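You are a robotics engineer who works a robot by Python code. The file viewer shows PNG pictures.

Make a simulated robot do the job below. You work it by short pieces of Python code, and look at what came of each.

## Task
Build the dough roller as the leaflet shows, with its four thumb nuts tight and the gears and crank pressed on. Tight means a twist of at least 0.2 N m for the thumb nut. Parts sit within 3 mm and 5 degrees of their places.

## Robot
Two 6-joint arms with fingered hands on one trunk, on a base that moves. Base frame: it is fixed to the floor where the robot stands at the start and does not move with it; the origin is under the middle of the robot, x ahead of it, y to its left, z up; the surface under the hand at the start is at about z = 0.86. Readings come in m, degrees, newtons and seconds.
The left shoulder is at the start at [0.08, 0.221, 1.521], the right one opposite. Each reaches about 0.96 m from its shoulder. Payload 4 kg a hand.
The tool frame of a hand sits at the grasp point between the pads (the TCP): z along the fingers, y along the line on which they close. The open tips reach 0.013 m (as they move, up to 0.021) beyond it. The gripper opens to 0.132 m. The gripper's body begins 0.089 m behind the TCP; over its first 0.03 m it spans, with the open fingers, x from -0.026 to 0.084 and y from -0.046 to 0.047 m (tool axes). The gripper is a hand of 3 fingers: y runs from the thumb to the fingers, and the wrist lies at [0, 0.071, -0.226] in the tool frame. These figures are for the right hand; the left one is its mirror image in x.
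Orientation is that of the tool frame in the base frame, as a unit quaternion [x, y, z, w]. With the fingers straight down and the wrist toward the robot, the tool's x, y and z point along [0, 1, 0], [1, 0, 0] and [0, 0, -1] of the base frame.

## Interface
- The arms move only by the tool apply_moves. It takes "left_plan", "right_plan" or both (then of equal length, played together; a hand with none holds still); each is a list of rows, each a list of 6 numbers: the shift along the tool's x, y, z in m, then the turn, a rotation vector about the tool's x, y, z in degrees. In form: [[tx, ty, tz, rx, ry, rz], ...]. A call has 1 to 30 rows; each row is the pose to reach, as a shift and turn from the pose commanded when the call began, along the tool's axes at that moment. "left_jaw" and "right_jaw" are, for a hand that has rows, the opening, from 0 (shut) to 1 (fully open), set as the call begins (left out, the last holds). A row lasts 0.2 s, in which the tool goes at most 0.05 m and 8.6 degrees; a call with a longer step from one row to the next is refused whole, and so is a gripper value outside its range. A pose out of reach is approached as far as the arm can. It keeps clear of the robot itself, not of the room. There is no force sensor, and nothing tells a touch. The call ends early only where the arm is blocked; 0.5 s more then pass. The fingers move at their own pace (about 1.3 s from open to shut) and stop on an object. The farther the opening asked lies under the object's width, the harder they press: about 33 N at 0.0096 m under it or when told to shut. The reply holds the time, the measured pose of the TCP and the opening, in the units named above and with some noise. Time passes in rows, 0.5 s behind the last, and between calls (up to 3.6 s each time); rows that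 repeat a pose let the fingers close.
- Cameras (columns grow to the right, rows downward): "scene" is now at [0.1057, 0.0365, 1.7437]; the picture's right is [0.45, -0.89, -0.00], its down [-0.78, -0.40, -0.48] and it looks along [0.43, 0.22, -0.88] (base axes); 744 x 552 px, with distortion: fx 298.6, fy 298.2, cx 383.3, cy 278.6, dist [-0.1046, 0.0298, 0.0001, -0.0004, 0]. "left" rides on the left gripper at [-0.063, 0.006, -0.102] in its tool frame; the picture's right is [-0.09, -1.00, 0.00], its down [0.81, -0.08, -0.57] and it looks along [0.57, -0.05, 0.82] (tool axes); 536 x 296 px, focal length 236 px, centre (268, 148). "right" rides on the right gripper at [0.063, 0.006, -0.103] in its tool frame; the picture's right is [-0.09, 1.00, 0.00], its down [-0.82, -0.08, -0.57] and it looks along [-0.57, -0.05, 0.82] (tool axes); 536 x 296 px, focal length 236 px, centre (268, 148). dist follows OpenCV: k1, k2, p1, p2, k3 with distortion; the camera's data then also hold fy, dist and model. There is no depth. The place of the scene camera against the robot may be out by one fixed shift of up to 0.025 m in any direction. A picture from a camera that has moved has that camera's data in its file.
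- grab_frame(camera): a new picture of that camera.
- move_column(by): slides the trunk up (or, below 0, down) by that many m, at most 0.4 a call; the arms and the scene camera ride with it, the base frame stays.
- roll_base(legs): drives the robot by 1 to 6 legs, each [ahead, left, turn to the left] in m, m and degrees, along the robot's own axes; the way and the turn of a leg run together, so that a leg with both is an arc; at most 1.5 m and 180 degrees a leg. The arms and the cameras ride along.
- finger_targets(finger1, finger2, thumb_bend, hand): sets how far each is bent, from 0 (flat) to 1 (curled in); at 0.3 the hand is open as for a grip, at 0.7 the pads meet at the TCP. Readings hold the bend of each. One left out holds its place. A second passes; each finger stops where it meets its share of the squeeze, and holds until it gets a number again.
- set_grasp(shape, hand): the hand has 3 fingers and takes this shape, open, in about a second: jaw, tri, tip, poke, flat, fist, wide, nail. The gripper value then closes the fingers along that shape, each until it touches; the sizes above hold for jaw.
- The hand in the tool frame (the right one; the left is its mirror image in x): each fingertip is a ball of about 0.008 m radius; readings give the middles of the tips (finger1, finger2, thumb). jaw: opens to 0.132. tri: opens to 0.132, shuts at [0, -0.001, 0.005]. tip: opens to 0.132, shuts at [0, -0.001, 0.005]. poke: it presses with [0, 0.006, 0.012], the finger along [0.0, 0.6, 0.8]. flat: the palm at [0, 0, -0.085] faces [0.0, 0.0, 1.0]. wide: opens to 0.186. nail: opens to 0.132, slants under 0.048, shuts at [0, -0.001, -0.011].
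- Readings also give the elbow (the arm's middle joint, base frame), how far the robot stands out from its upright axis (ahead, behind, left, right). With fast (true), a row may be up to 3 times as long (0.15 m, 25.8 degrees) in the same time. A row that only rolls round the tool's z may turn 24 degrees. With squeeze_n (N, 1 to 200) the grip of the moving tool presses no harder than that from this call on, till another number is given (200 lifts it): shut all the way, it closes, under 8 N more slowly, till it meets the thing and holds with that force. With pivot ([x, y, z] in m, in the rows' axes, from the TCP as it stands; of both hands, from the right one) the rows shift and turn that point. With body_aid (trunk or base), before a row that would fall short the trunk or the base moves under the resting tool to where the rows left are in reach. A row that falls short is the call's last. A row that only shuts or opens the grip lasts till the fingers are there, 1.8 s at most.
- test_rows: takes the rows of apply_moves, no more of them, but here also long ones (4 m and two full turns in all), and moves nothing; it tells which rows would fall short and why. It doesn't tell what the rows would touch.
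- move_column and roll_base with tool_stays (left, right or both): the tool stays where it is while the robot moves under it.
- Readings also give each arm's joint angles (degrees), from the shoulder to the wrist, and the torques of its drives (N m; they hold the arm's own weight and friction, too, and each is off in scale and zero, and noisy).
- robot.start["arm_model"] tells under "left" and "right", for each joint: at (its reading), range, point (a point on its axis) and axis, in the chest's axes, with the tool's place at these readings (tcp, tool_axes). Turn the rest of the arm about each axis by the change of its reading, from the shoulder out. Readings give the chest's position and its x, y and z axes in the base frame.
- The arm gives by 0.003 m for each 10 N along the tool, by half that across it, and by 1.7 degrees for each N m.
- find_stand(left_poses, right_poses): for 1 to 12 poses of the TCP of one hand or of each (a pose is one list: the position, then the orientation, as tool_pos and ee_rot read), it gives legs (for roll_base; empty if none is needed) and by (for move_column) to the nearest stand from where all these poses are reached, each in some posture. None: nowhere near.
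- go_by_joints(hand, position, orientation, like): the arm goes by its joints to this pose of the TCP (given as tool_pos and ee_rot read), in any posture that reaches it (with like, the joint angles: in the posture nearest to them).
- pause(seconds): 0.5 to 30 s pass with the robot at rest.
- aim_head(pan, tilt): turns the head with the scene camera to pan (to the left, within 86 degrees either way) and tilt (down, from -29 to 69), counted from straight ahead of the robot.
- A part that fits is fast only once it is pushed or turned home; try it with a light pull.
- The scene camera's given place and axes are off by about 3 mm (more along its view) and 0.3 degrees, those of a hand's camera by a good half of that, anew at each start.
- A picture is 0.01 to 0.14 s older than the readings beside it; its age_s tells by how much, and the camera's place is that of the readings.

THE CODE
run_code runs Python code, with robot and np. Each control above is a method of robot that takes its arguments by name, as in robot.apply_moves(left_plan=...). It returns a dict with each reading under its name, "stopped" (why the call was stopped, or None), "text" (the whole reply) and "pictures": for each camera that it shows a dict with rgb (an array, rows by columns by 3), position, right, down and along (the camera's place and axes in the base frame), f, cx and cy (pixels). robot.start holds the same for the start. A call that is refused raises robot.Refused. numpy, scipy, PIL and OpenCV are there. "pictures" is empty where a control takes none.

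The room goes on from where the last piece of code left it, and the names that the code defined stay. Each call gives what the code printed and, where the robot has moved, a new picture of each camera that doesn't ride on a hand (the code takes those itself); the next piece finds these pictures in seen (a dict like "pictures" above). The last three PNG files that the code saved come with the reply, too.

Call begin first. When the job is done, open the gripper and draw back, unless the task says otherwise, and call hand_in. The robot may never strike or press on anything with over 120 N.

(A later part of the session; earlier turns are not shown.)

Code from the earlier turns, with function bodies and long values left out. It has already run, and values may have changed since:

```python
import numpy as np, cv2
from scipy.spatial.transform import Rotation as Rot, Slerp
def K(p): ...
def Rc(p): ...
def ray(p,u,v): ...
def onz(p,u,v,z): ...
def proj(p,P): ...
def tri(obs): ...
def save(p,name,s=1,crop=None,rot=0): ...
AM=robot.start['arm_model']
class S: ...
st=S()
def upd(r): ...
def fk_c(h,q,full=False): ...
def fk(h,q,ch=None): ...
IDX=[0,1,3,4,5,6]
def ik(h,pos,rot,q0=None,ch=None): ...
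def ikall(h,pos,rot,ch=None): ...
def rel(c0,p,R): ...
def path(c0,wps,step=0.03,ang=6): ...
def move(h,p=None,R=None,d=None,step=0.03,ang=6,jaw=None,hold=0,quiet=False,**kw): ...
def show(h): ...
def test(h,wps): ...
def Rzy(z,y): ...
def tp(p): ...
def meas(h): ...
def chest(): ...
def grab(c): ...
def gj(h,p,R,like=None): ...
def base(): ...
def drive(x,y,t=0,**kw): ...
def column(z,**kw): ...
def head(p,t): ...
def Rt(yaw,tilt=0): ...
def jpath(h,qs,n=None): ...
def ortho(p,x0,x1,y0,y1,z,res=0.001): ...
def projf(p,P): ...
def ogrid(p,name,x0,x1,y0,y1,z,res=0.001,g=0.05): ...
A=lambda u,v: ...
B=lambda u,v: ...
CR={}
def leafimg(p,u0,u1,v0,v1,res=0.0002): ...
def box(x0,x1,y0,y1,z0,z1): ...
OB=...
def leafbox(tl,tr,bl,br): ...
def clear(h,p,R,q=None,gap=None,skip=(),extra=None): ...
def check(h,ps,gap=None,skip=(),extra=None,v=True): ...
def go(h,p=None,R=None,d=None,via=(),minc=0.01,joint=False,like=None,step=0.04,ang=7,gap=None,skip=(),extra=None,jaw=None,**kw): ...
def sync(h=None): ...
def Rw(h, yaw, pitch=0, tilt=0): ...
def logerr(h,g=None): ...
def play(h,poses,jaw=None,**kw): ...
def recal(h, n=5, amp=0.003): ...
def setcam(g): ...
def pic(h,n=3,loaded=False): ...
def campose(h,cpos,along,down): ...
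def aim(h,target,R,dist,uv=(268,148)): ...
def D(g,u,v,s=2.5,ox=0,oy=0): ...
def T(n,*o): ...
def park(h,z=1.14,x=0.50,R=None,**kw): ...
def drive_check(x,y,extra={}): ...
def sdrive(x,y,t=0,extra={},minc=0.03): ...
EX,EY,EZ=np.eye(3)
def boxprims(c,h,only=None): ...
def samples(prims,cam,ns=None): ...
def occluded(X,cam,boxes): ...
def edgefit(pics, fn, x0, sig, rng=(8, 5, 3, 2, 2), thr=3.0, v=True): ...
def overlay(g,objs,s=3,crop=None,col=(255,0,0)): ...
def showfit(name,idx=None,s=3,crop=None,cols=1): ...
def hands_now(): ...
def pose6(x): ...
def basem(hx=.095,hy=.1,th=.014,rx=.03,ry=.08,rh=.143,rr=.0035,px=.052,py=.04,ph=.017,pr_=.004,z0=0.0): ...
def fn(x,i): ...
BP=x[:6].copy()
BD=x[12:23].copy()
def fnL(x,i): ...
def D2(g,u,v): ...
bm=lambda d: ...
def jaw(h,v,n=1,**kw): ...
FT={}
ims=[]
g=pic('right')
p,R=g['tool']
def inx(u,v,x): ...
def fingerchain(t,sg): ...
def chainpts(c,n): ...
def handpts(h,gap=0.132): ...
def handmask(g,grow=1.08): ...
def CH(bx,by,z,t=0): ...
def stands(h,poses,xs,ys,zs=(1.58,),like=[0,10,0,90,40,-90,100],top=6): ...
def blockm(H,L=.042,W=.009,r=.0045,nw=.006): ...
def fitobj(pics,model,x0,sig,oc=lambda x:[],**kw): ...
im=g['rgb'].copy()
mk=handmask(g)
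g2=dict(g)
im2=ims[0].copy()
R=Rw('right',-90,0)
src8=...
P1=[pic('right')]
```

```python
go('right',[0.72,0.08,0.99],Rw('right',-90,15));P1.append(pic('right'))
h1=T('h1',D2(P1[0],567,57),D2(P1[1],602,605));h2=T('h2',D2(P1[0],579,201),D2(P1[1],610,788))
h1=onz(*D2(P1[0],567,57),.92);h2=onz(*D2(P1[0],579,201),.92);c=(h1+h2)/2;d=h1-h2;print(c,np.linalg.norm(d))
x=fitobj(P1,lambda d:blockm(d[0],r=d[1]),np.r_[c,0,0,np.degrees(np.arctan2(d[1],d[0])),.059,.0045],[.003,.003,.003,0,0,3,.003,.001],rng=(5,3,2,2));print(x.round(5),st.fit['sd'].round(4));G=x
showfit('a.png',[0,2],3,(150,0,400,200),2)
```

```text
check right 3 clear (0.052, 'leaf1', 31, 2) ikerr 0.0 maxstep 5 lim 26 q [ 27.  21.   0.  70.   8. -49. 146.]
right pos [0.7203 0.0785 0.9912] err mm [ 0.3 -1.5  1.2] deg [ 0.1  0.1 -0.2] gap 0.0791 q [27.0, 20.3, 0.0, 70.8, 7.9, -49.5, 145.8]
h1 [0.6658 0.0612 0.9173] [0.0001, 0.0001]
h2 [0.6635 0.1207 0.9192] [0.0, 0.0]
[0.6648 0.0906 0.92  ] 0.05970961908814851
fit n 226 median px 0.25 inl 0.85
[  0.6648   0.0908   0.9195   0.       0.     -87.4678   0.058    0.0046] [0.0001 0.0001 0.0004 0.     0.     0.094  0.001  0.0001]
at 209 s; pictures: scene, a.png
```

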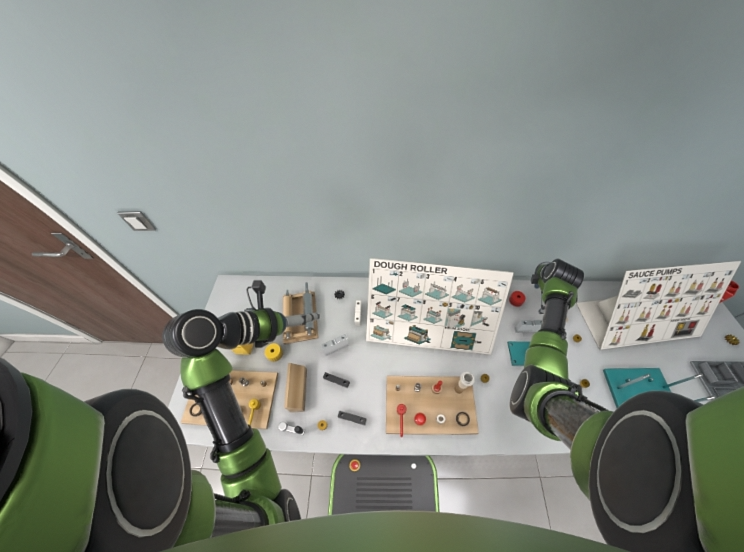

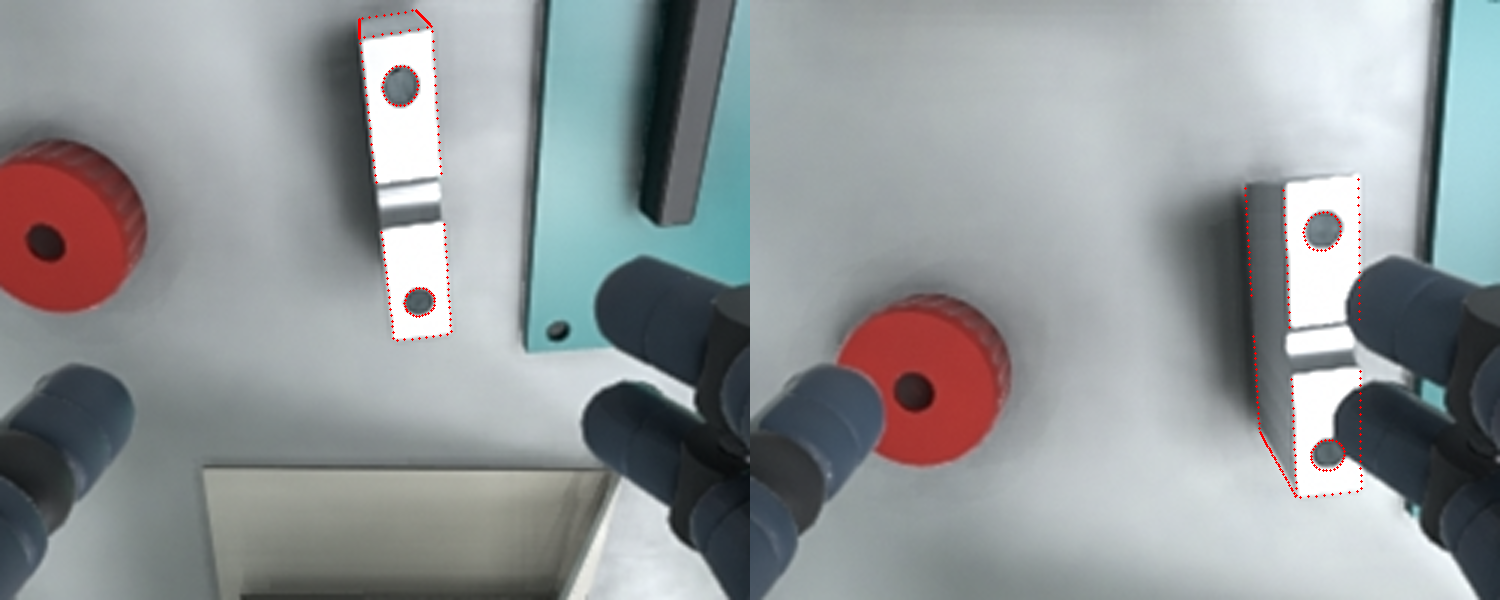

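```python
R=Rw('right',G[5],0)
go('right',[G[0],G[1],G[2]+0.04],R,jaw=0.3,gap=.04)
go('right',[G[0],G[1],G[2]-0.007],R,step=0.015,gap=.04);a=pic('right')
jaw('right',0,squeeze_n=30);print(st.r['right_finger_gap'],st.r['right_fingertips']);b=pic('right')
go('right',d=[0,0,0.02],step=0.007);go('right',d=[0,0,0.08],step=0.02);c=pic('right')
print(st.r['right_finger_gap'],st.r['right_fingertips'])
save(np.vstack([a['rgb'],b['rgb'],c['rgb']]),'a.png',1.7)
```

```text
check right 3 clear (0.066, 'leaf1', 31, 0) ikerr 0.0 maxstep 7 lim 30 q [ 35.  17.   0.  71.  27. -58. 135.]
right pos [0.6647 0.0909 0.9604] err mm [-0.1  0.1  0.9] deg [-0.1  0.1  0.1] gap 0.0375 q [35.2, 16.8, 0.0, 72.0, 27.1, -58.0, 134.8]
check right 4 clear (0.034, 'table', 0, 3) ikerr 0.0 maxstep 3 lim 38 q [ 35.  19.   0.  60.  30. -50. 130.]
right pos [0.6648 0.0902 0.9125] err mm [ 0.1 -0.6  0. ] deg [0.  0.2 0.1] gap 0.0393 q [35.2, 18.6, 0.0, 61.3, 30.1, -50.2, 129.6]
0.0151 [[0.0115, 0.0141, 0.0046], [-0.0119, 0.0143, 0.0045], [-0.0001, -0.015, 0.0036]]
check right 3 clear (0.041, 'table', 0, 0) ikerr 0.0 maxstep 2 lim 40 q [ 35.  18.   0.  65.  28. -53. 132.]
right pos [0.6656 0.0902 0.9347] err mm [ 0.8 -0.6  2.2] deg [-0.1  0.1  0.1] gap 0.0151 q [35.2, 17.6, 0.0, 66.5, 28.5, -53.8, 132.2]
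check right 4 clear (0.074, 'table', 0, 0) ikerr 0.0 maxstep 4 lim 32 q [ 35.  17.   0.  81.  25. -66. 140.]
right pos [0.6646 0.0909 1.0137] err mm [-0.2  0.1  1.2] deg [-0.1  0.1  0.1] gap 0.0151 q [35.2, 16.3, 0.0, 81.7, 24.9, -66.3, 139.4]
0.0151 [[0.0115, 0.0141, 0.0046], [-0.0119, 0.0143, 0.0045], [-0.0001, -0.015, 0.0036]]
at 216 s; pictures: scene, a.png
```

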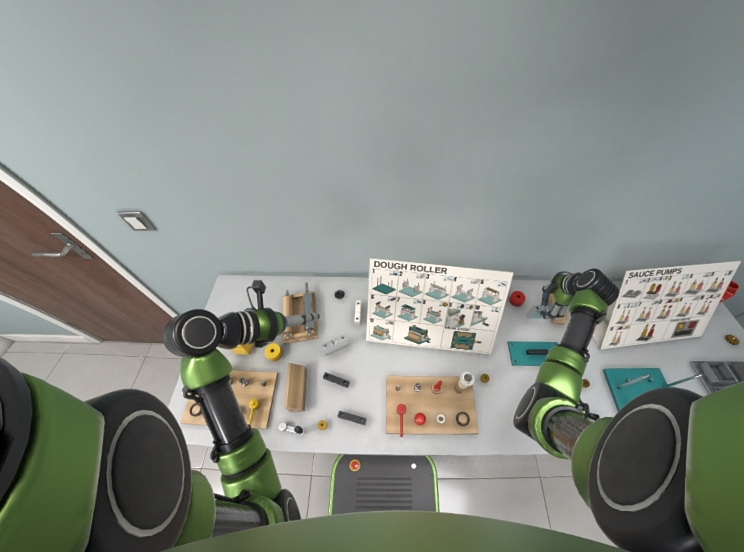

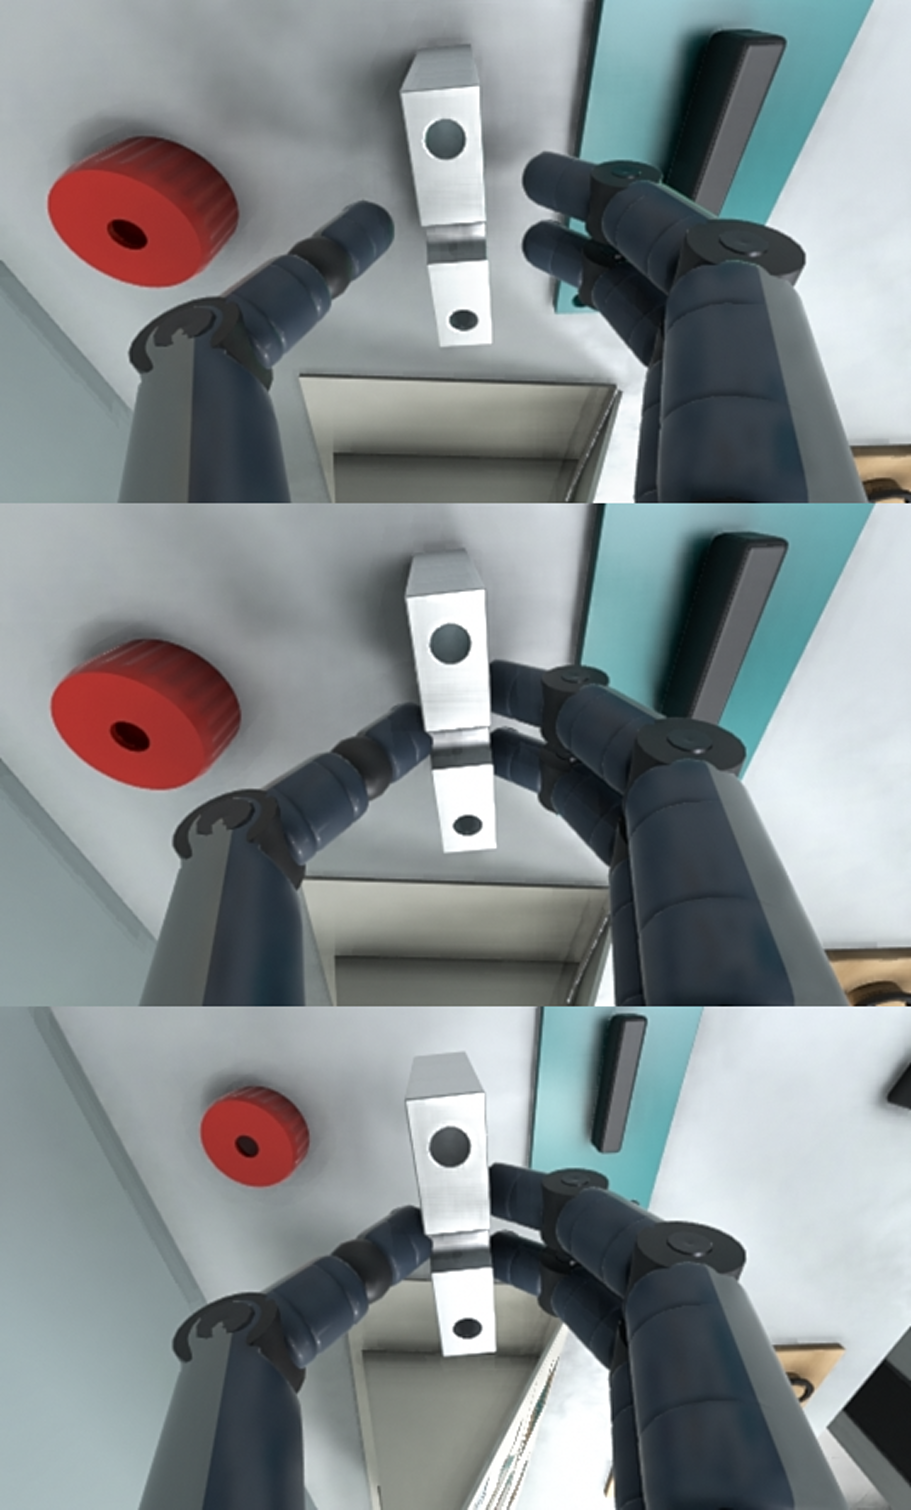

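```python
src9=r'''
HELD={}
def held_world(h,tool=None):
    p,R=tool or st.cmd[h];t,Rh=HELD[h];return p+R.apply(t),R*Rh
def set_held(h,t,Ro,tool=None):
    p,R=tool or st.cmd[h];HELD[h]=(R.inv().apply(np.array(t)-p),R.inv()*Ro)
def tool_for(h,t,Ro):
    th,Rh=HELD[h];R=Ro*Rh.inv();return np.array(t)-R.apply(th),R
def fit_held(h,pics,prims,oc=[],st_=.0015,sr=1.5,rng=(5,3,2,2),update=True):
    t0,R0=HELD[h];sr=np.ones(3)*sr
    def fn(x,i):
        g=pics[i];tool=[a[1] for a in g['hands'] if a[0]==h][0] if g['h']!=h else g['tool'];p,R=tool
        return g,[(prims,R*R0*Rot.from_rotvec(np.radians(x[3:6])),p+R.apply(t0+x[:3]),oc)]
    x=edgefit(pics,fn,np.zeros(6),np.r_[[st_]*3,sr],rng=rng)
    print('held change mm',(x[:3]*1e3).round(2),'deg',x[3:].round(2),'sd',(st.fit['sd']*[1e3,1e3,1e3,1,1,1]).round(2))
    if update:HELD[h]=(t0+x[:3],R0*Rot.from_rotvec(np.radians(x[3:])))
    return x
def heldpts(h,half,off=(0,0,0),r=.002):
    t,Rh=HELD[h];P=np.array([[a,b,c] for a in(-1,0,1) for b in(-1,0,1) for c in(-1,1)])*half+off
    return np.c_[t+Rh.apply(P),np.full(len(P),r)]
def boxmask(g,c,half,R,grow=2):
    P=np.array([[a,b,d] for a in(-1,1) for b in(-1,1) for d in(-1,1)])*half;uv=projf(g,c+R.apply(P))
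    m=np.zeros(g['rgb'].shape[:2],np.uint8);cv2.fillConvexPoly(m,cv2.convexHull(np.clip(uv,-5000,5000).round().astype(np.int32)),1)
    return cv2.dilate(m,np.ones((2*grow+1,2*grow+1),np.uint8))
def fit_base(pics,prims=None,oc=[],x0=None,sig=(.002,.002,.001,.1,.1,.3),rng=(5,3,2,2)):
    prims=prims or basem(*BD)
    x=edgefit(pics,lambda x,i:(pics[i],[(prims,*pose6(x),oc)]),BP if x0 is None else x0,sig,rng=rng)
    print('base',x.round(4),'d',((x-BP)*[1e3,1e3,1e3,1,1,1]).round(2),'sd',(st.fit['sd']*[1e3,1e3,1e3,1,1,1]).round(2));return x
def inbase(B,p,yaw=0):
    R,t=pose6(B);return t+R.apply(p),R*Rot.from_euler('z',yaw,degrees=True)
def relbase(B,t,Ro):
    R,t0=pose6(B);return R.inv().apply(t-t0),(R.inv()*Ro).as_euler('xyz',degrees=True)
'''
open('h9.py','w').write(src9);exec(src9)
Rg,tg=pose6(G);set_held('right',tg,Rg,b['tool']);HG=.058
fit_held('right',[c],blockm(HG));print(HELD['right'][0],HELD['right'][1].as_euler('xyz',degrees=True))
showfit('a.png',None,4,(200,0,340,230))
ex=heldpts('right',[.042,.009,HG/2],[0,0,-HG/2])
go('right',[0.62,0.10,1.16],Rw('right',-50,10),extra=ex)
go('right',[0.56,0.30,1.16],Rw('right',-20,15),extra=ex)
sdrive(-0.15,-0.15,extra={'right':ex})
print(st.cmd['left'][0],st.cmd['right'][0])
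```

```text
fit n 95 median px 0.15 inl 0.80
held change mm [-0.79  0.68 -0.75] deg [ 2.93  0.04 -0.07] sd [0.1  0.06 0.2  0.18 0.19 0.1 ]
[-0.0008  0.0007 -0.0077] [-177.069    -0.042     0.0698]
check right 6 clear (0.081, 'ramp2', 50, 0) ikerr 0.0 maxstep 6 lim 14 q [  39.   16.    0.  107.   38. -101.  113.]
right pos [0.6197 0.0984 1.1612] err mm [-0.3 -1.6  1.2] deg [ 0.2  0.3 -0.3] gap 0.0151 q [39.6, 15.7, 0.0, 107.5, 38.0, -101.4, 113.1]
check right 6 clear (0.081, 'leaf1', 50, 3) ikerr 0.0 maxstep 5 lim 8 q [  21.   -4.    0.  130.   42. -107.  104.]
right pos [0.5608 0.2994 1.1627] err mm [ 0.8 -0.6  2.7] deg [-0.4  0.2  0.1] gap 0.0152 q [21.2, -3.6, 0.0, 131.2, 42.1, -107.4, 104.5]
drive clear (0.08, 'rods', 39, 'right')
base [-0.1609 -0.1523  0.    ]
[0.2589 0.0931 1.2012] [ 0.2844 -0.4384  1.1617]
at 224 s; pictures: scene, a.png
```

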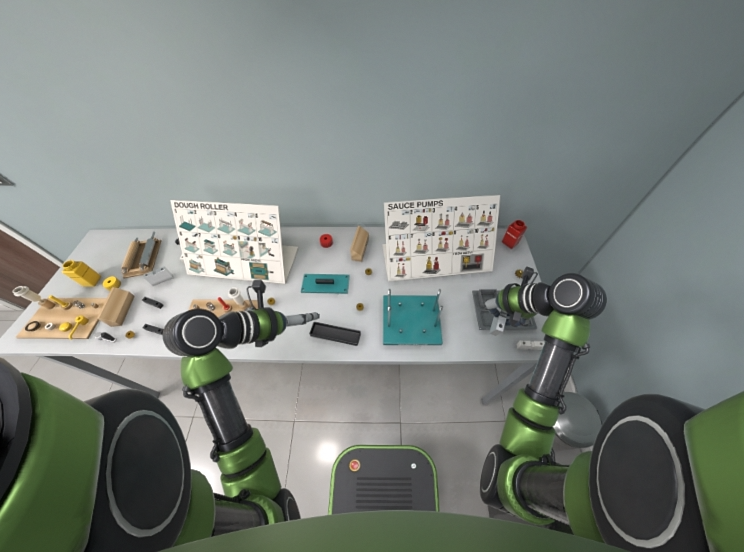

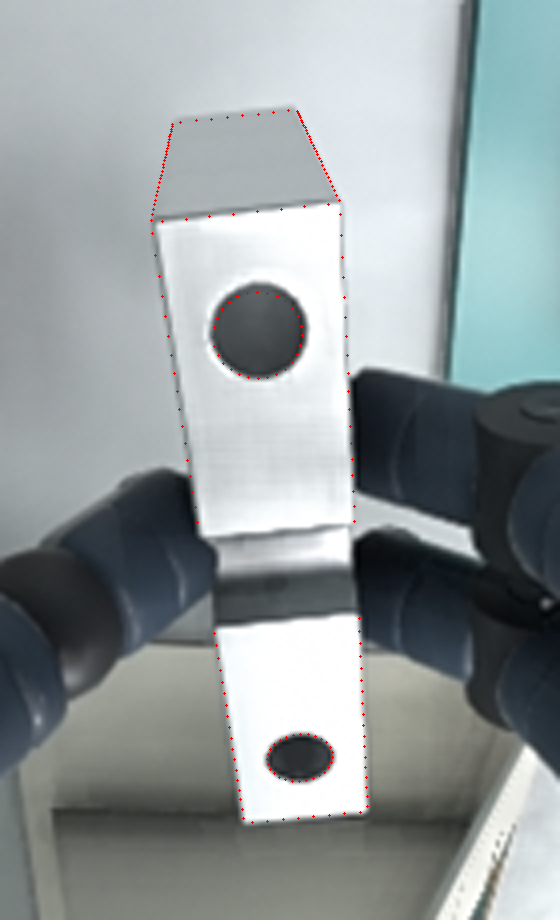

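```python
t,Ro=inbase(BP,[0,.08,.139+.025+HG]);p,R=tool_for('right',t,Ro)
go('right',p+[0,0,.03],R,extra=ex);recal('right');go('right',p,R,extra=ex,minc=0.005)
def obspose(h,target,az,el,dist,roll,uv=(268,110)):
    al=np.array([np.cos(np.radians(az))*np.cos(np.radians(el)),np.sin(np.radians(az))*np.cos(np.radians(el)),-np.sin(np.radians(el))])
    R=Rzy(al,[0,0,-1])*Rot.from_rotvec([0,0,np.radians(roll)])*CR[h].inv()
    return aim(h,target,R,dist,uv)
for az in(-10,-30,-60,-90):
  for el in(0,20):
    for roll in(90,45,0):
        p,R=obspose('left',[.423,-.161,1.04],az,el,.2,roll)
        print(az,el,roll,p.round(2),R.apply([0,1,0]).round(1),[q.round(0).astype(int).tolist() for q in ikall('left',p,R)],clear('left',p,R))
```

```text
check right 8 clear (0.047, 'rods', 40, 7) ikerr 0.0 maxstep 9 lim 9 q [-17.  26.   0.  85.  36. -98. 115.]
right pos [ 0.4232 -0.1616  1.1221] err mm [-0.4 -0.4  2.9] deg [-0.1  0.  -0.2] gap 0.0154 q [-16.7, 25.5, 0.0, 86.8, 35.6, -98.2, 116.3]
recal right 10 [ 0.44 -1.88  0.99] [-0.11 -0.1  -0.21]
check right 1 clear (0.017, 'rods', 40, 0) ikerr 0.0 maxstep 5 lim 21 q [-17.  25.   0.  81.  36. -94. 113.]
right pos [ 0.4249 -0.1625  1.0886] err mm [ 1.3 -1.4 -0.6] deg [0.3 0.  0.3] gap 0.0154 q [-16.5, 24.3, 0.0, 82.9, 36.0, -94.4, 112.8]
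-10 0 90 [ 0.35 -0.12  1.04] [-0.1 -0.1  1. ] [[-8, -14, 0, 94, 39, -42, -60], [-8, -14, 0, 94, -141, 42, 120]] (0.034, 'rods', 18)
-10 0 45 [ 0.35 -0.13  1.02] [0.1 0.7 0.8] [[-6, -5, 0, 61, -76, 52, 87], [-7, -5, 0, 61, 104, -52, -93]] (0.028, 'rods', 18)
-10 0 0 [ 0.35 -0.15  1.01] [0.1 1.  0.1] [] (0.035, 'rods', 18)
-10 20 90 [ 0.36 -0.12  1.07] [ 0.3 -0.1  1. ] [[-8, -10, 0, 106, 25, -72, -38], [-8, -10, 0, 106, -155, 72, 142]] (0.051, 'rods', 18)
-10 20 45 [ 0.35 -0.13  1.05] [0.3 0.6 0.7] [[-6, -13, 0, 88, 73, -53, -45], [-6, -13, 0, 88, -107, 53, 135]] (0.048, 'rods', 18)
-10 20 0 [ 0.34 -0.15  1.04] [0.1 1.  0.1] [[-26, -9, 0, 67, -34, 46, 105], [-26, -9, 0, 67, 146, -46, -75]] (0.043, 'rods', 18)
-30 0 90 [ 0.37 -0.1   1.04] [-0.1 -0.   1. ] [[5, -2, 0, 83, 50, -66, -88], [5, -2, 0, 83, -130, 66, 92]] (0.045, 'rods', 18)
-30 0 45 [ 0.36 -0.11  1.02] [0.3 0.6 0.8] [[6, 10, 0, 43, 85, -79, -94], [6, 10, 0, 44, -95, 79, 86]] (0.03, 'rods', 18)
-30 0 0 [ 0.36 -0.12  1.01] [0.5 0.9 0.1] [] (0.008, 'table', 33)
-30 20 90 [ 0.37 -0.1   1.07] [ 0.2 -0.2  1. ] [[2, 1, 0, 94, 33, -86, -64], [2, 1, 0, 94, -147, 86, 116]] (0.06, 'rods', 18)
-30 20 45 [ 0.36 -0.11  1.05] [0.5 0.5 0.7] [[6, -1, 0, 75, 68, -83, -56], [6, -1, 0, 76, -112, 83, 124]] (0.049, 'rods', 18)
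-30 20 0 [ 0.35 -0.12  1.04] [0.5 0.9 0.1] [[-4, -4, 0, 62, -70, 75, 130], [-4, -4, 0, 62, 110, -75, -50]] (0.058, 'rods', 18)
-60 0 90 [ 0.41 -0.08  1.04] [-0.1  0.   1. ] [[8, 26, 0, 44, 50, -84, -117], [9, 26, 0, 44, -130, 84, 63]] (0.06, 'rods', 18)
-60 0 45 [ 0.4  -0.09  1.02] [0.5 0.4 0.8] [] (0.037, 'rods', 18)
-60 0 0 [ 0.38 -0.09  1.01] [0.8 0.5 0.1] [] (-0.045, 'drip', 33)
-60 20 90 [ 0.41 -0.09  1.07] [ 0.1 -0.3  1. ] [[4, 24, 0, 63, 32, -98, -96], [4, 24, 0, 63, -147, 98, 84]] (0.078, 'rods', 18)
-60 20 45 [ 0.4  -0.08  1.05] [0.7 0.1 0.7] [[9, 35, 0, 23, 53, -101, -85], [9, 35, 0, 23, -127, 101, 95]] (0.057, 'rods', 18)
-60 20 0 [ 0.38 -0.09  1.04] [0.9 0.5 0.1] [] (0.059, 'drip', 33)
-90 0 90 [ 0.45 -0.08  1.04] [-0.1  0.1  1. ] [] (0.055, 'rods', 18)
-90 0 45 [ 0.44 -0.08  1.02] [0.7 0.1 0.8] [] (0.055, 'rods', 18)
-90 0 0 [ 0.42 -0.08  1.01] [1.  0.1 0.1] [] (-0.025, 'table', 33)
-90 20 90 [ 0.45 -0.09  1.07] [-0.1 -0.3  1. ] [] (0.076, 'rods', 18)
-90 20 45 [ 0.44 -0.08  1.05] [ 0.7 -0.2  0.7] [] (0.076, 'rods', 18)
-90 20 0 [ 0.42 -0.08  1.04] [1.  0.  0.1] [] (0.068, 'drip', 32)
at 231 s; pictures: scene
```

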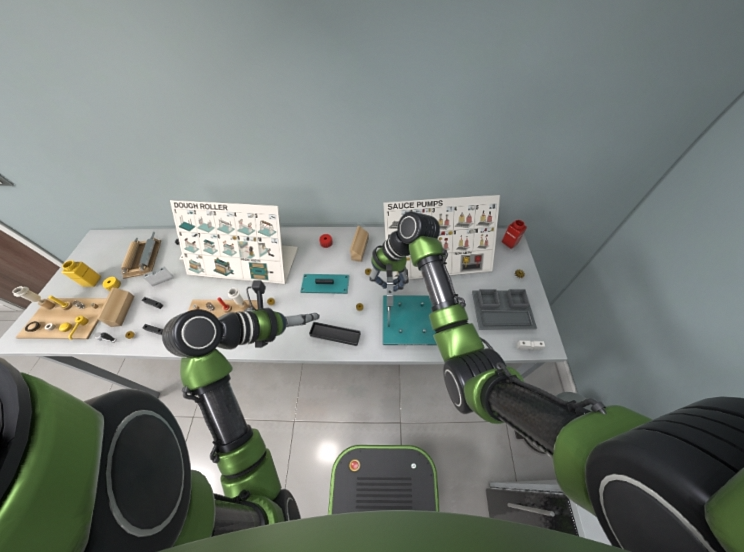

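```python
src10=r'''
def armpts(h,p,R,q,gap,extra=None):
    H=handpts(h,gap)
    if extra is not None:H=np.vstack([H,extra])
    X=p+R.apply(H[:,:3]);r=H[:,3]
    if q is not None:
        pts=fk(h,q)[2];A=[pts[3]+(pts[5]-pts[3])*t for t in np.linspace(0,1,7)]
        X=np.vstack([X,A]);r=np.r_[r,[.08,.065,.06,.05,.05,.055,.07]]
    return X,r
def clear(h,p,R,q=None,gap=None,skip=(),extra=None):
    gap=st.r[h+'_finger_gap'] if gap is None else gap
    X,r=armpts(h,p,R,q,gap,extra);best=(9,'',0)
    for n,(c,hs,Ro) in OB.items():
        if n in skip:continue
        d=np.linalg.norm(np.maximum(np.abs(Ro.inv().apply(X-c))-hs,0),axis=1)-r
        if d.min()<best[0]:best=(round(float(d.min()),3),n,int(d.argmin()))
    if q is not None and 'other' not in skip:
        o='left' if h=='right' else 'right';X2,r2=armpts(o,*st.cmd[o],st.r[o+'_joint angles'],st.r[o+'_finger_gap'])
        d=np.linalg.norm(X[:,None]-X2[None],axis=2)-r[:,None]-r2[None]
        if d.min()<best[0]:best=(round(float(d.min()),3),'other',int(d.min(1).argmin()))
    return best
def obspose(h,target,az,el,dist,roll,uv=(268,110)):
    al=np.array([np.cos(np.radians(az))*np.cos(np.radians(el)),np.sin(np.radians(az))*np.cos(np.radians(el)),-np.sin(np.radians(el))])
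    R=Rzy(al,[0,0,-1])*Rot.from_rotvec([0,0,np.radians(roll)])*CR[h].inv()
    return aim(h,target,R,dist,uv)
'''
open('h10.py','w').write(src10);exec(src10)
p,R=obspose('left',[.423,-.161,1.03],-45,10,.225,90)
go('left',p+[-.03,.06,.04],R,joint=True,like=[5,10,0,70,45,-80,-90]);recal('left')
go('left',p,R);OBS_L=(p,R)
a=pic('right');b=pic('left')
save(a,'a.png',2);save(b,'b.png',2.5,rot=-1)
```

```text
check left 23 clear (0.093, 'other', 9, 20) ikerr 0.0 maxstep 8 lim 7 q [ 19.   5.   0.  88.  42. -99. -94.]
left pos [ 0.344  -0.0115  1.0872] err mm [ 1.7 -2.2 -0.3] deg [0.  0.2 0.4] gap 0.1317 q [18.4, 4.2, 0.0, 89.2, 41.8, -98.7, -93.6]
recal left 10 [ 1.37 -1.86 -0.03] [-0.15 -0.1   0.33]
check left 2 clear (0.028, 'other', 9, 1) ikerr 0.0 maxstep 6 lim 22 q [ 10.   8.   0.  77.  42. -87. -93.]
left pos [ 0.3711 -0.0686  1.0478] err mm [-1.2  0.7  0.3] deg [ 0.1 -0.  -0.1] gap 0.1317 q [9.8, 7.0, 0.0, 79.2, 41.8, -87.5, -92.5]
at 240 s; pictures: scene, a.png, b.png
```

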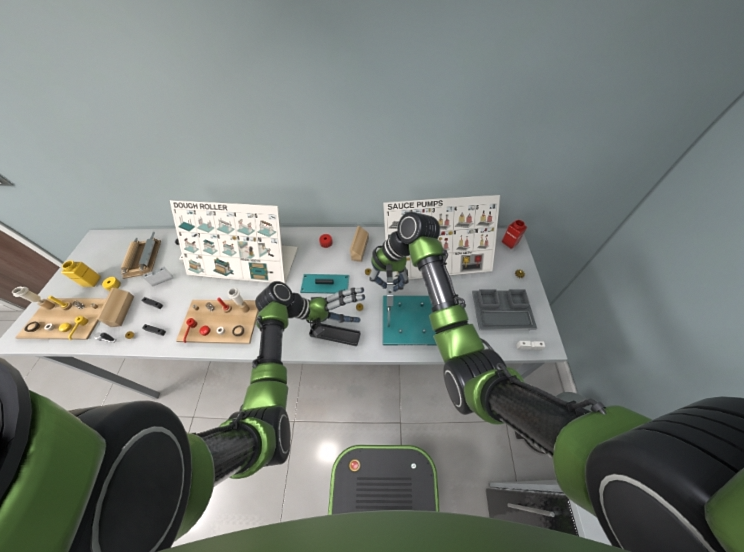

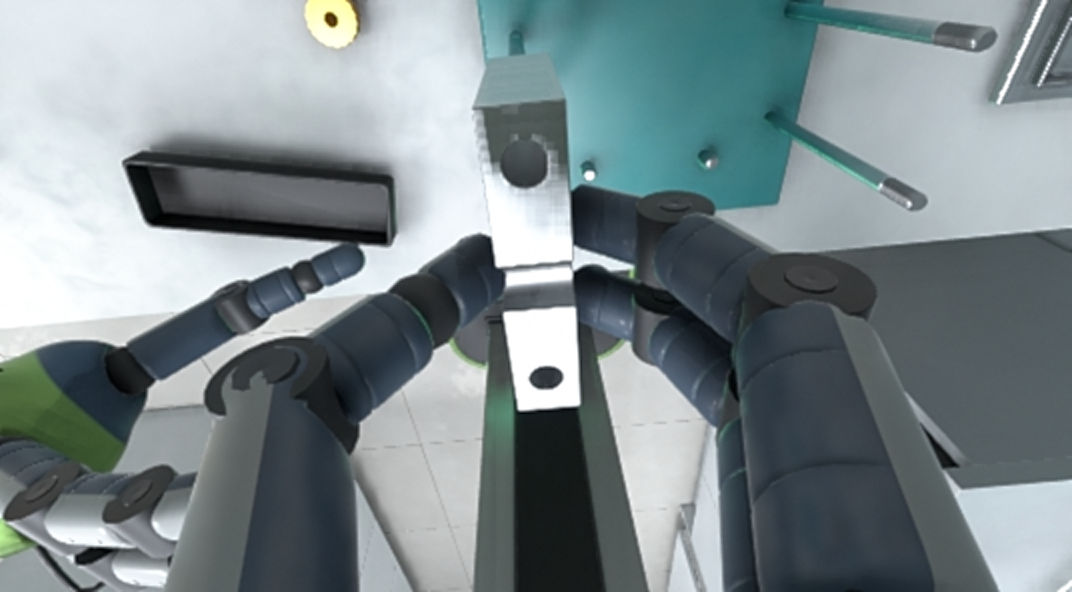

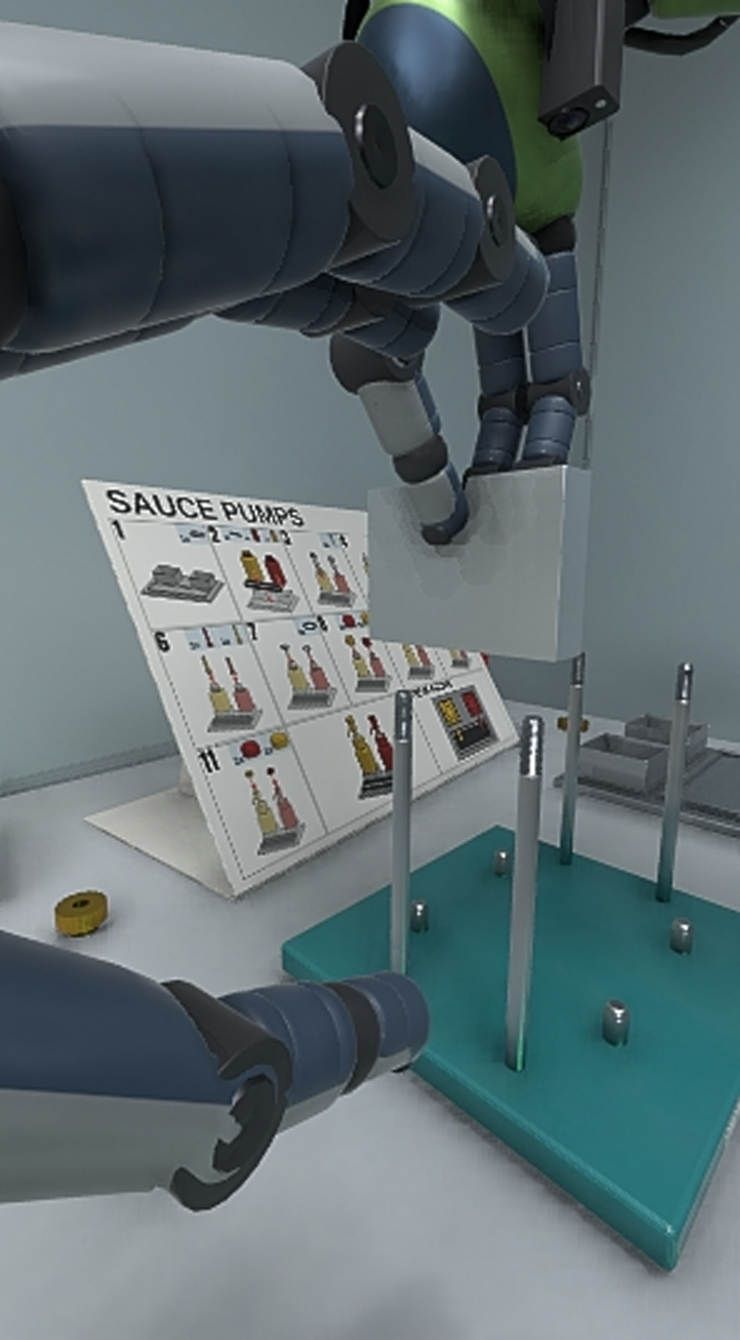

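```python
src11=r'''
def camshift(g,d):
    g=dict(g);g['position']=g['position']+d[:3];Rr=Rot.from_rotvec(np.radians(d[3:]))
    for k in('right','down','along'):g[k]=Rr.apply(g[k])
    return g
def joint_fit(h,pics,model,half,off,dims=(),dsig=(),B=None,bprims=None,boc=[],st_=.002,sr=1.5,rng=(5,3,2,2),cs=(.001,.15),hoc=[]):
    """held part (pose relative to the base) and camera corrections; returns the part's pose in the base's frame"""
    B=BP if B is None else B;RB,tB=pose6(B);t0,R0=held_world(h);bprims=bprims or basem(*BD);nd=len(dims);sr=np.ones(3)*sr
    def fn(x,i):
        g=camshift(pics[i],x[6+nd+6*i:12+nd+6*i]);R=R0*Rot.from_rotvec(np.radians(x[3:6]));t=t0+x[:3]
        oc=[(RB.inv().apply(t+R.apply(off)-tB),np.array(half)+.0015,RB.inv()*R)]+boc
        oc2=[(R.inv().apply(tB+RB.apply(c[0])-t),c[1],R.inv()*RB) for c in boc]+hoc
        return g,[(model(x[6:6+nd]),R,t,oc2),(bprims,RB,tB,oc)]
    x=edgefit(pics,fn,np.r_[np.zeros(6),dims,np.zeros(6*len(pics))],np.r_[[st_]*3,sr,dsig,np.tile([cs[0]]*3+[cs[1]]*3,len(pics))],rng=rng)
    t=t0+x[:3];R=R0*Rot.from_rotvec(np.radians(x[3:6]));k=np.array([1e3]*3+[1]*3)
    print('change',(x[:6]*k).round(2),'sd',(st.fit['sd'][:6]*k).round(2),'dims',x[6:6+nd].round(5));print('cams',(x[6+nd:].reshape(-1,6)*k).round(2).tolist())
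    tb,e=relbase(B,t,R);print('in base mm',(tb*1e3).round(2),'euler',e.round(2));return t,R
'''
open('h11.py','w').write(src11);exec(src11)
t,Ro=joint_fit('right',[a,b],lambda d:blockm(d[0],r=d[1],L=d[2],W=d[3]),[.042,.009,HG/2],[0,0,-HG/2],[HG,.0048,.042,.009],[.001,.0005,.0002,.0002])
print('bottom holes',[(relbase(BP,t+Ro.apply([s*.03,0,-HG]),Ro)[0]*1e3).round(2) for s in(1,-1)])
f=st.fit;save(overlay(*f['fn'](f['x'],0),3,(200,0,500,230)),'a.png');save(overlay(*f['fn'](f['x'],1),4,(170,0,440,190)),'b.png',rot=-1)
```

```text
fit n 812 median px 0.23 inl 0.88
change [ 0.94  0.37 -1.15 -0.84  0.38 -0.1 ] sd [0.2  0.24 0.27 0.23 0.18 0.12] dims [0.0593 0.0047 0.0421 0.009 ]
cams [[0.68, -0.73, -0.95, 0.24, 0.04, 0.16], [-1.55, -1.17, -0.32, 0.2, 0.21, -0.04]]
in base mm [  0.95  80.36 220.85] euler [-0.84  0.38 -0.1 ]
bottom holes [array([ 30.57,  79.46, 162.66]), array([-29.43,  79.57, 163.06])]
at 240 s; pictures: a.png, b.png
```

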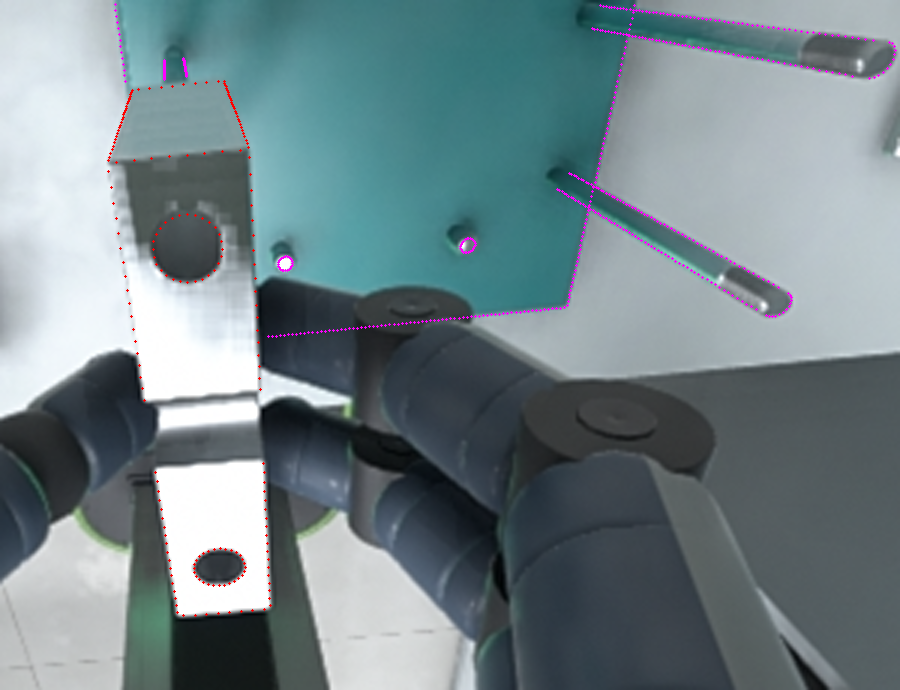

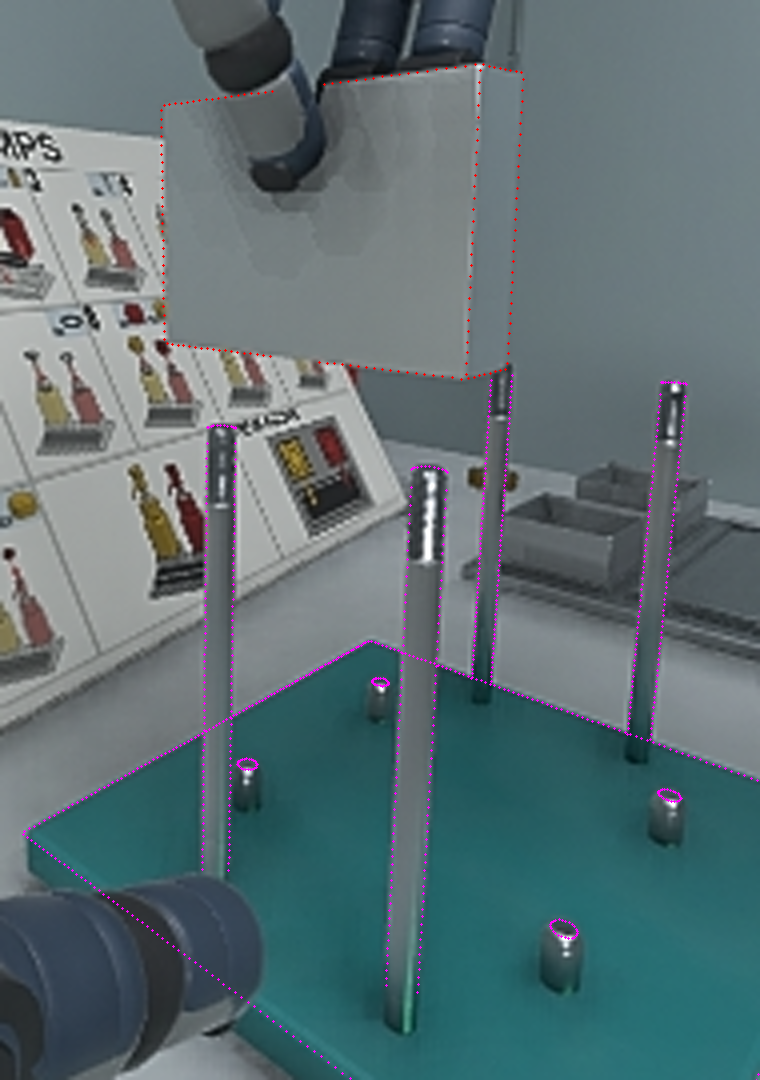

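```python
HG=.0595
set_held('right',t,Ro)
def blk_to(h,y,ztop,yaw=0,x=0,step=0.004,**kw):
    p,R=tool_for(h,*inbase(BP,[x,y,ztop],yaw));return move(h,p,R,step=step,hold=1,**kw)
def imdiff(a,b,box):
    x0,y0,x1,y1=box;A=cv2.cvtColor(a['rgb'][y0:y1,x0:x1],cv2.COLOR_RGB2GRAY).astype(np.float32);B=cv2.cvtColor(b['rgb'][y0:y1,x0:x1],cv2.COLOR_RGB2GRAY).astype(np.float32)
    return cv2.phaseCorrelate(A,B)
blk_to('right',.08,.1393+.004+HG,step=.01)
a=pic('right');b=pic('left')
t,Ro=joint_fit('right',[a,b],lambda d:blockm(HG,r=.0047),[.042,.009,HG/2],[0,0,-HG/2],st_=.001,sr=.5,rng=(3,2,2))
print('bottom holes',[(relbase(BP,t+Ro.apply([s*.03,0,-HG]),Ro)[0]*1e3).round(2) for s in(1,-1)])
set_held('right',t,Ro);blk_to('right',.08,.1393+.002+HG)
blk_to('right',.08,.1393-.010+HG,step=.002)
a2=pic('right');b2=pic('left')
t,Ro=joint_fit('right',[a2,b2],lambda d:blockm(HG,r=.0047),[.042,.009,HG/2],[0,0,-HG/2],st_=.002,sr=1,rng=(4,2,2))
print(st.r['right_joint torques'],st.r['right_fingertips'])
save(np.hstack([np.rot90(b['rgb'][:200,130:450],-1),np.rot90(b2['rgb'][:200,130:450],-1)]),'b.png',3)
```

```text
right pos [ 0.4223 -0.1627  1.0721] err mm [-0.4 -1.3  0.9] deg [0.1 0.1 0. ] gap 0.0154 q [-16.3, 23.2, 0.0, 81.6, 36.4, -92.1, 111.1]
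fit n 774 median px 0.22 inl 0.88
change [-0.63 -0.31  0.71 -0.24  0.09  0.01] sd [0.18 0.21 0.19 0.22 0.16 0.1 ] dims []
cams [[0.26, -0.67, -0.62, -0.0, 0.22, 0.12], [-2.1, -1.12, -0.31, 0.26, 0.2, 0.05]]
in base mm [ -0.63  79.69 203.51] euler [-0.24  0.09  0.01]
bottom holes [array([ 29.27,  79.44, 143.96]), array([-30.73,  79.44, 144.06])]
right pos [ 0.4224 -0.1616  1.068 ] err mm [-0.8 -0.5 -0.4] deg [0.5 0.1 0.1] gap 0.0154 q [-16.1, 23.1, 0.0, 81.2, 36.8, -91.5, 110.7]
right pos [ 0.4235 -0.1614  1.0557] err mm [ 0.3 -0.3 -0.7] deg [0.5 0.1 0.1] gap 0.0154 q [-16.2, 23.0, 0.0, 79.3, 36.8, -89.9, 109.5]
fit n 718 median px 0.21 inl 0.89
change [-0.    0.68 -0.33  0.06 -0.12 -0.07] sd [0.18 0.22 0.22 0.25 0.18 0.11] dims []
cams [[0.12, -0.54, -0.9, 0.3, 0.15, 0.08], [-2.3, -0.92, -0.33, 0.24, 0.18, 0.04]]
in base mm [  0.    80.68 188.47] euler [ 0.06 -0.12 -0.07]
[-0.61, 24.03, -2.38, 8.0, 0.4, 0.43, -0.17] [[0.0126, 0.0129, 0.0045], [-0.0124, 0.0131, 0.0052], [-0.0001, -0.015, 0.0036]]
at 244 s; pictures: scene, b.png
```

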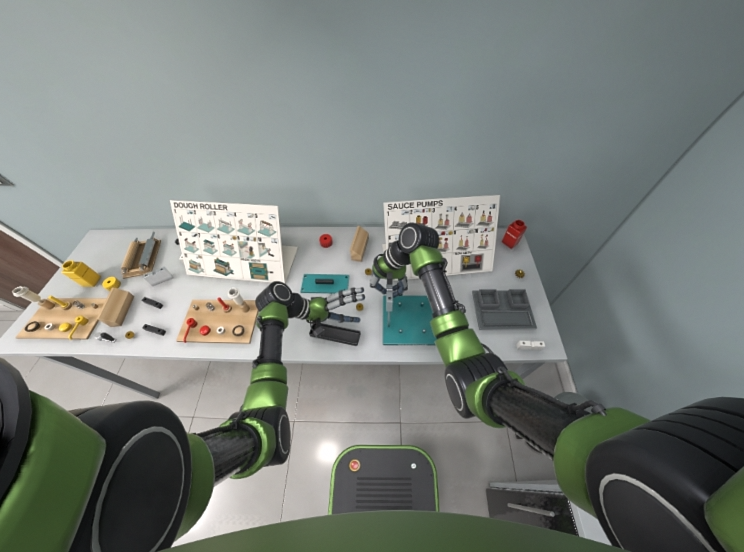

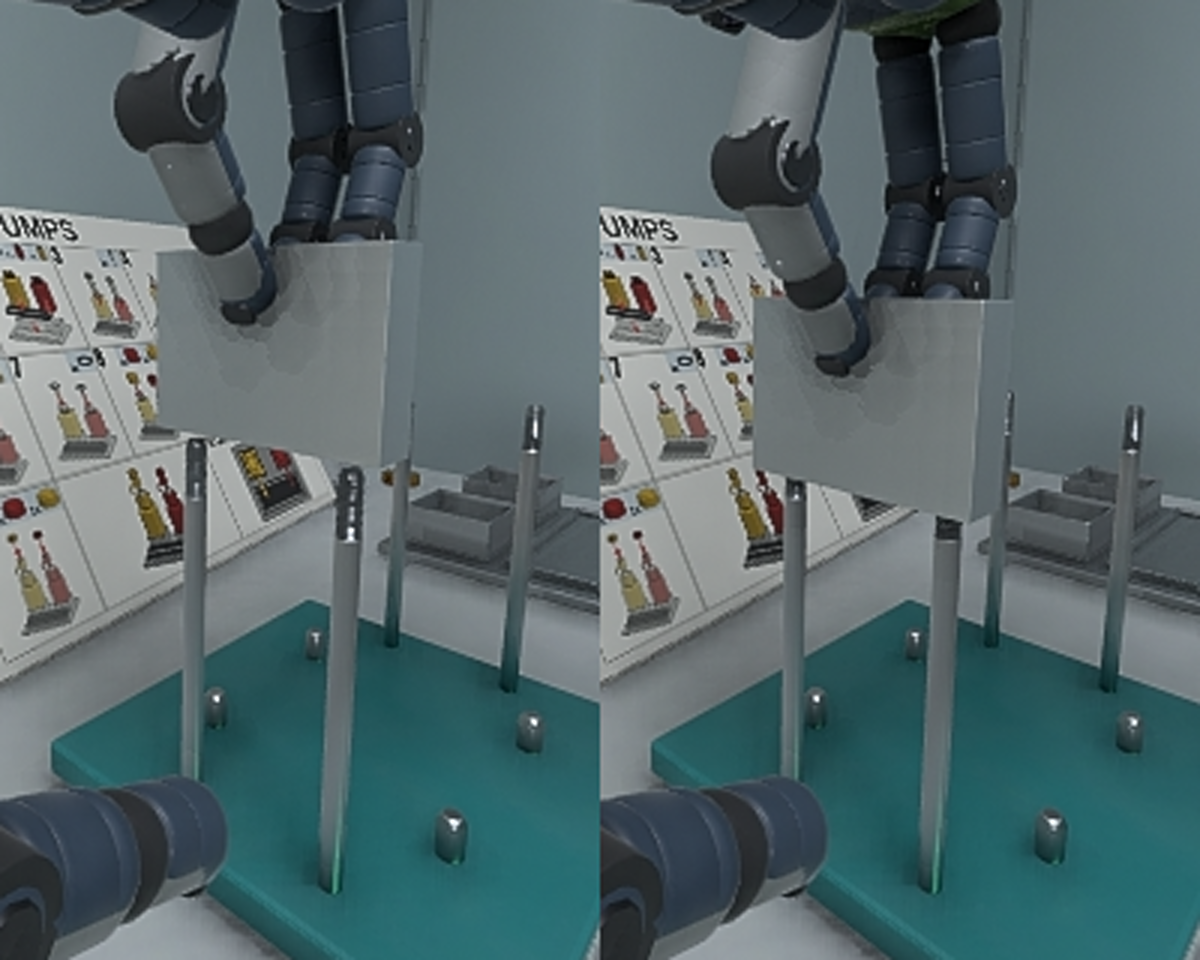

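```python
p,R=obspose('left',[.423,-.161,0.99],-45,15,.25,90);go('left',p,R,minc=0.005)
blk_to('right',.0798,.06+HG,step=.008)
blk_to('right',.0798,.012+HG,step=.008)
a=pic('right');b=pic('left');print(st.r['right_joint torques'],st.r['right_fingertips'])
save(a,'a.png',2);save(b,'b.png',2.5,rot=-1)
```

```text
check left 1 clear (0.042, 'other', 9, 0) ikerr 0.0 maxstep 4 lim 26 q [ 11.   8.   0.  76.  38. -89. -93.]
left pos [ 0.3577 -0.0513  1.0221] err mm [-1.9 -0.4 -0.5] deg [-0.1  0.1  0.1] gap 0.1317 q [11.4, 6.8, 0.0, 77.6, 37.7, -89.2, -92.7]
right pos [ 0.4231 -0.1612  0.9881] err mm [ 0. -0.  1.] deg [0.5 0.1 0.1] gap 0.0143 q [-16.1, 23.0, 0.0, 67.9, 37.4, -80.8, 102.6]
right pos [ 0.4245 -0.1615  0.939 ] err mm [ 1.4 -0.3 -0.1] deg [0.5 0.1 0.1] gap 0.0143 q [-16.1, 24.7, 0.0, 57.0, 38.7, -73.6, 96.8]
[-1.04, 24.43, -2.34, 8.19, 0.7, 0.6, -0.27] [[0.012, 0.0136, 0.0037], [-0.0116, 0.0131, 0.0032], [0.0004, -0.0164, 0.0028]]
at 248 s; pictures: scene, a.png, b.png
```

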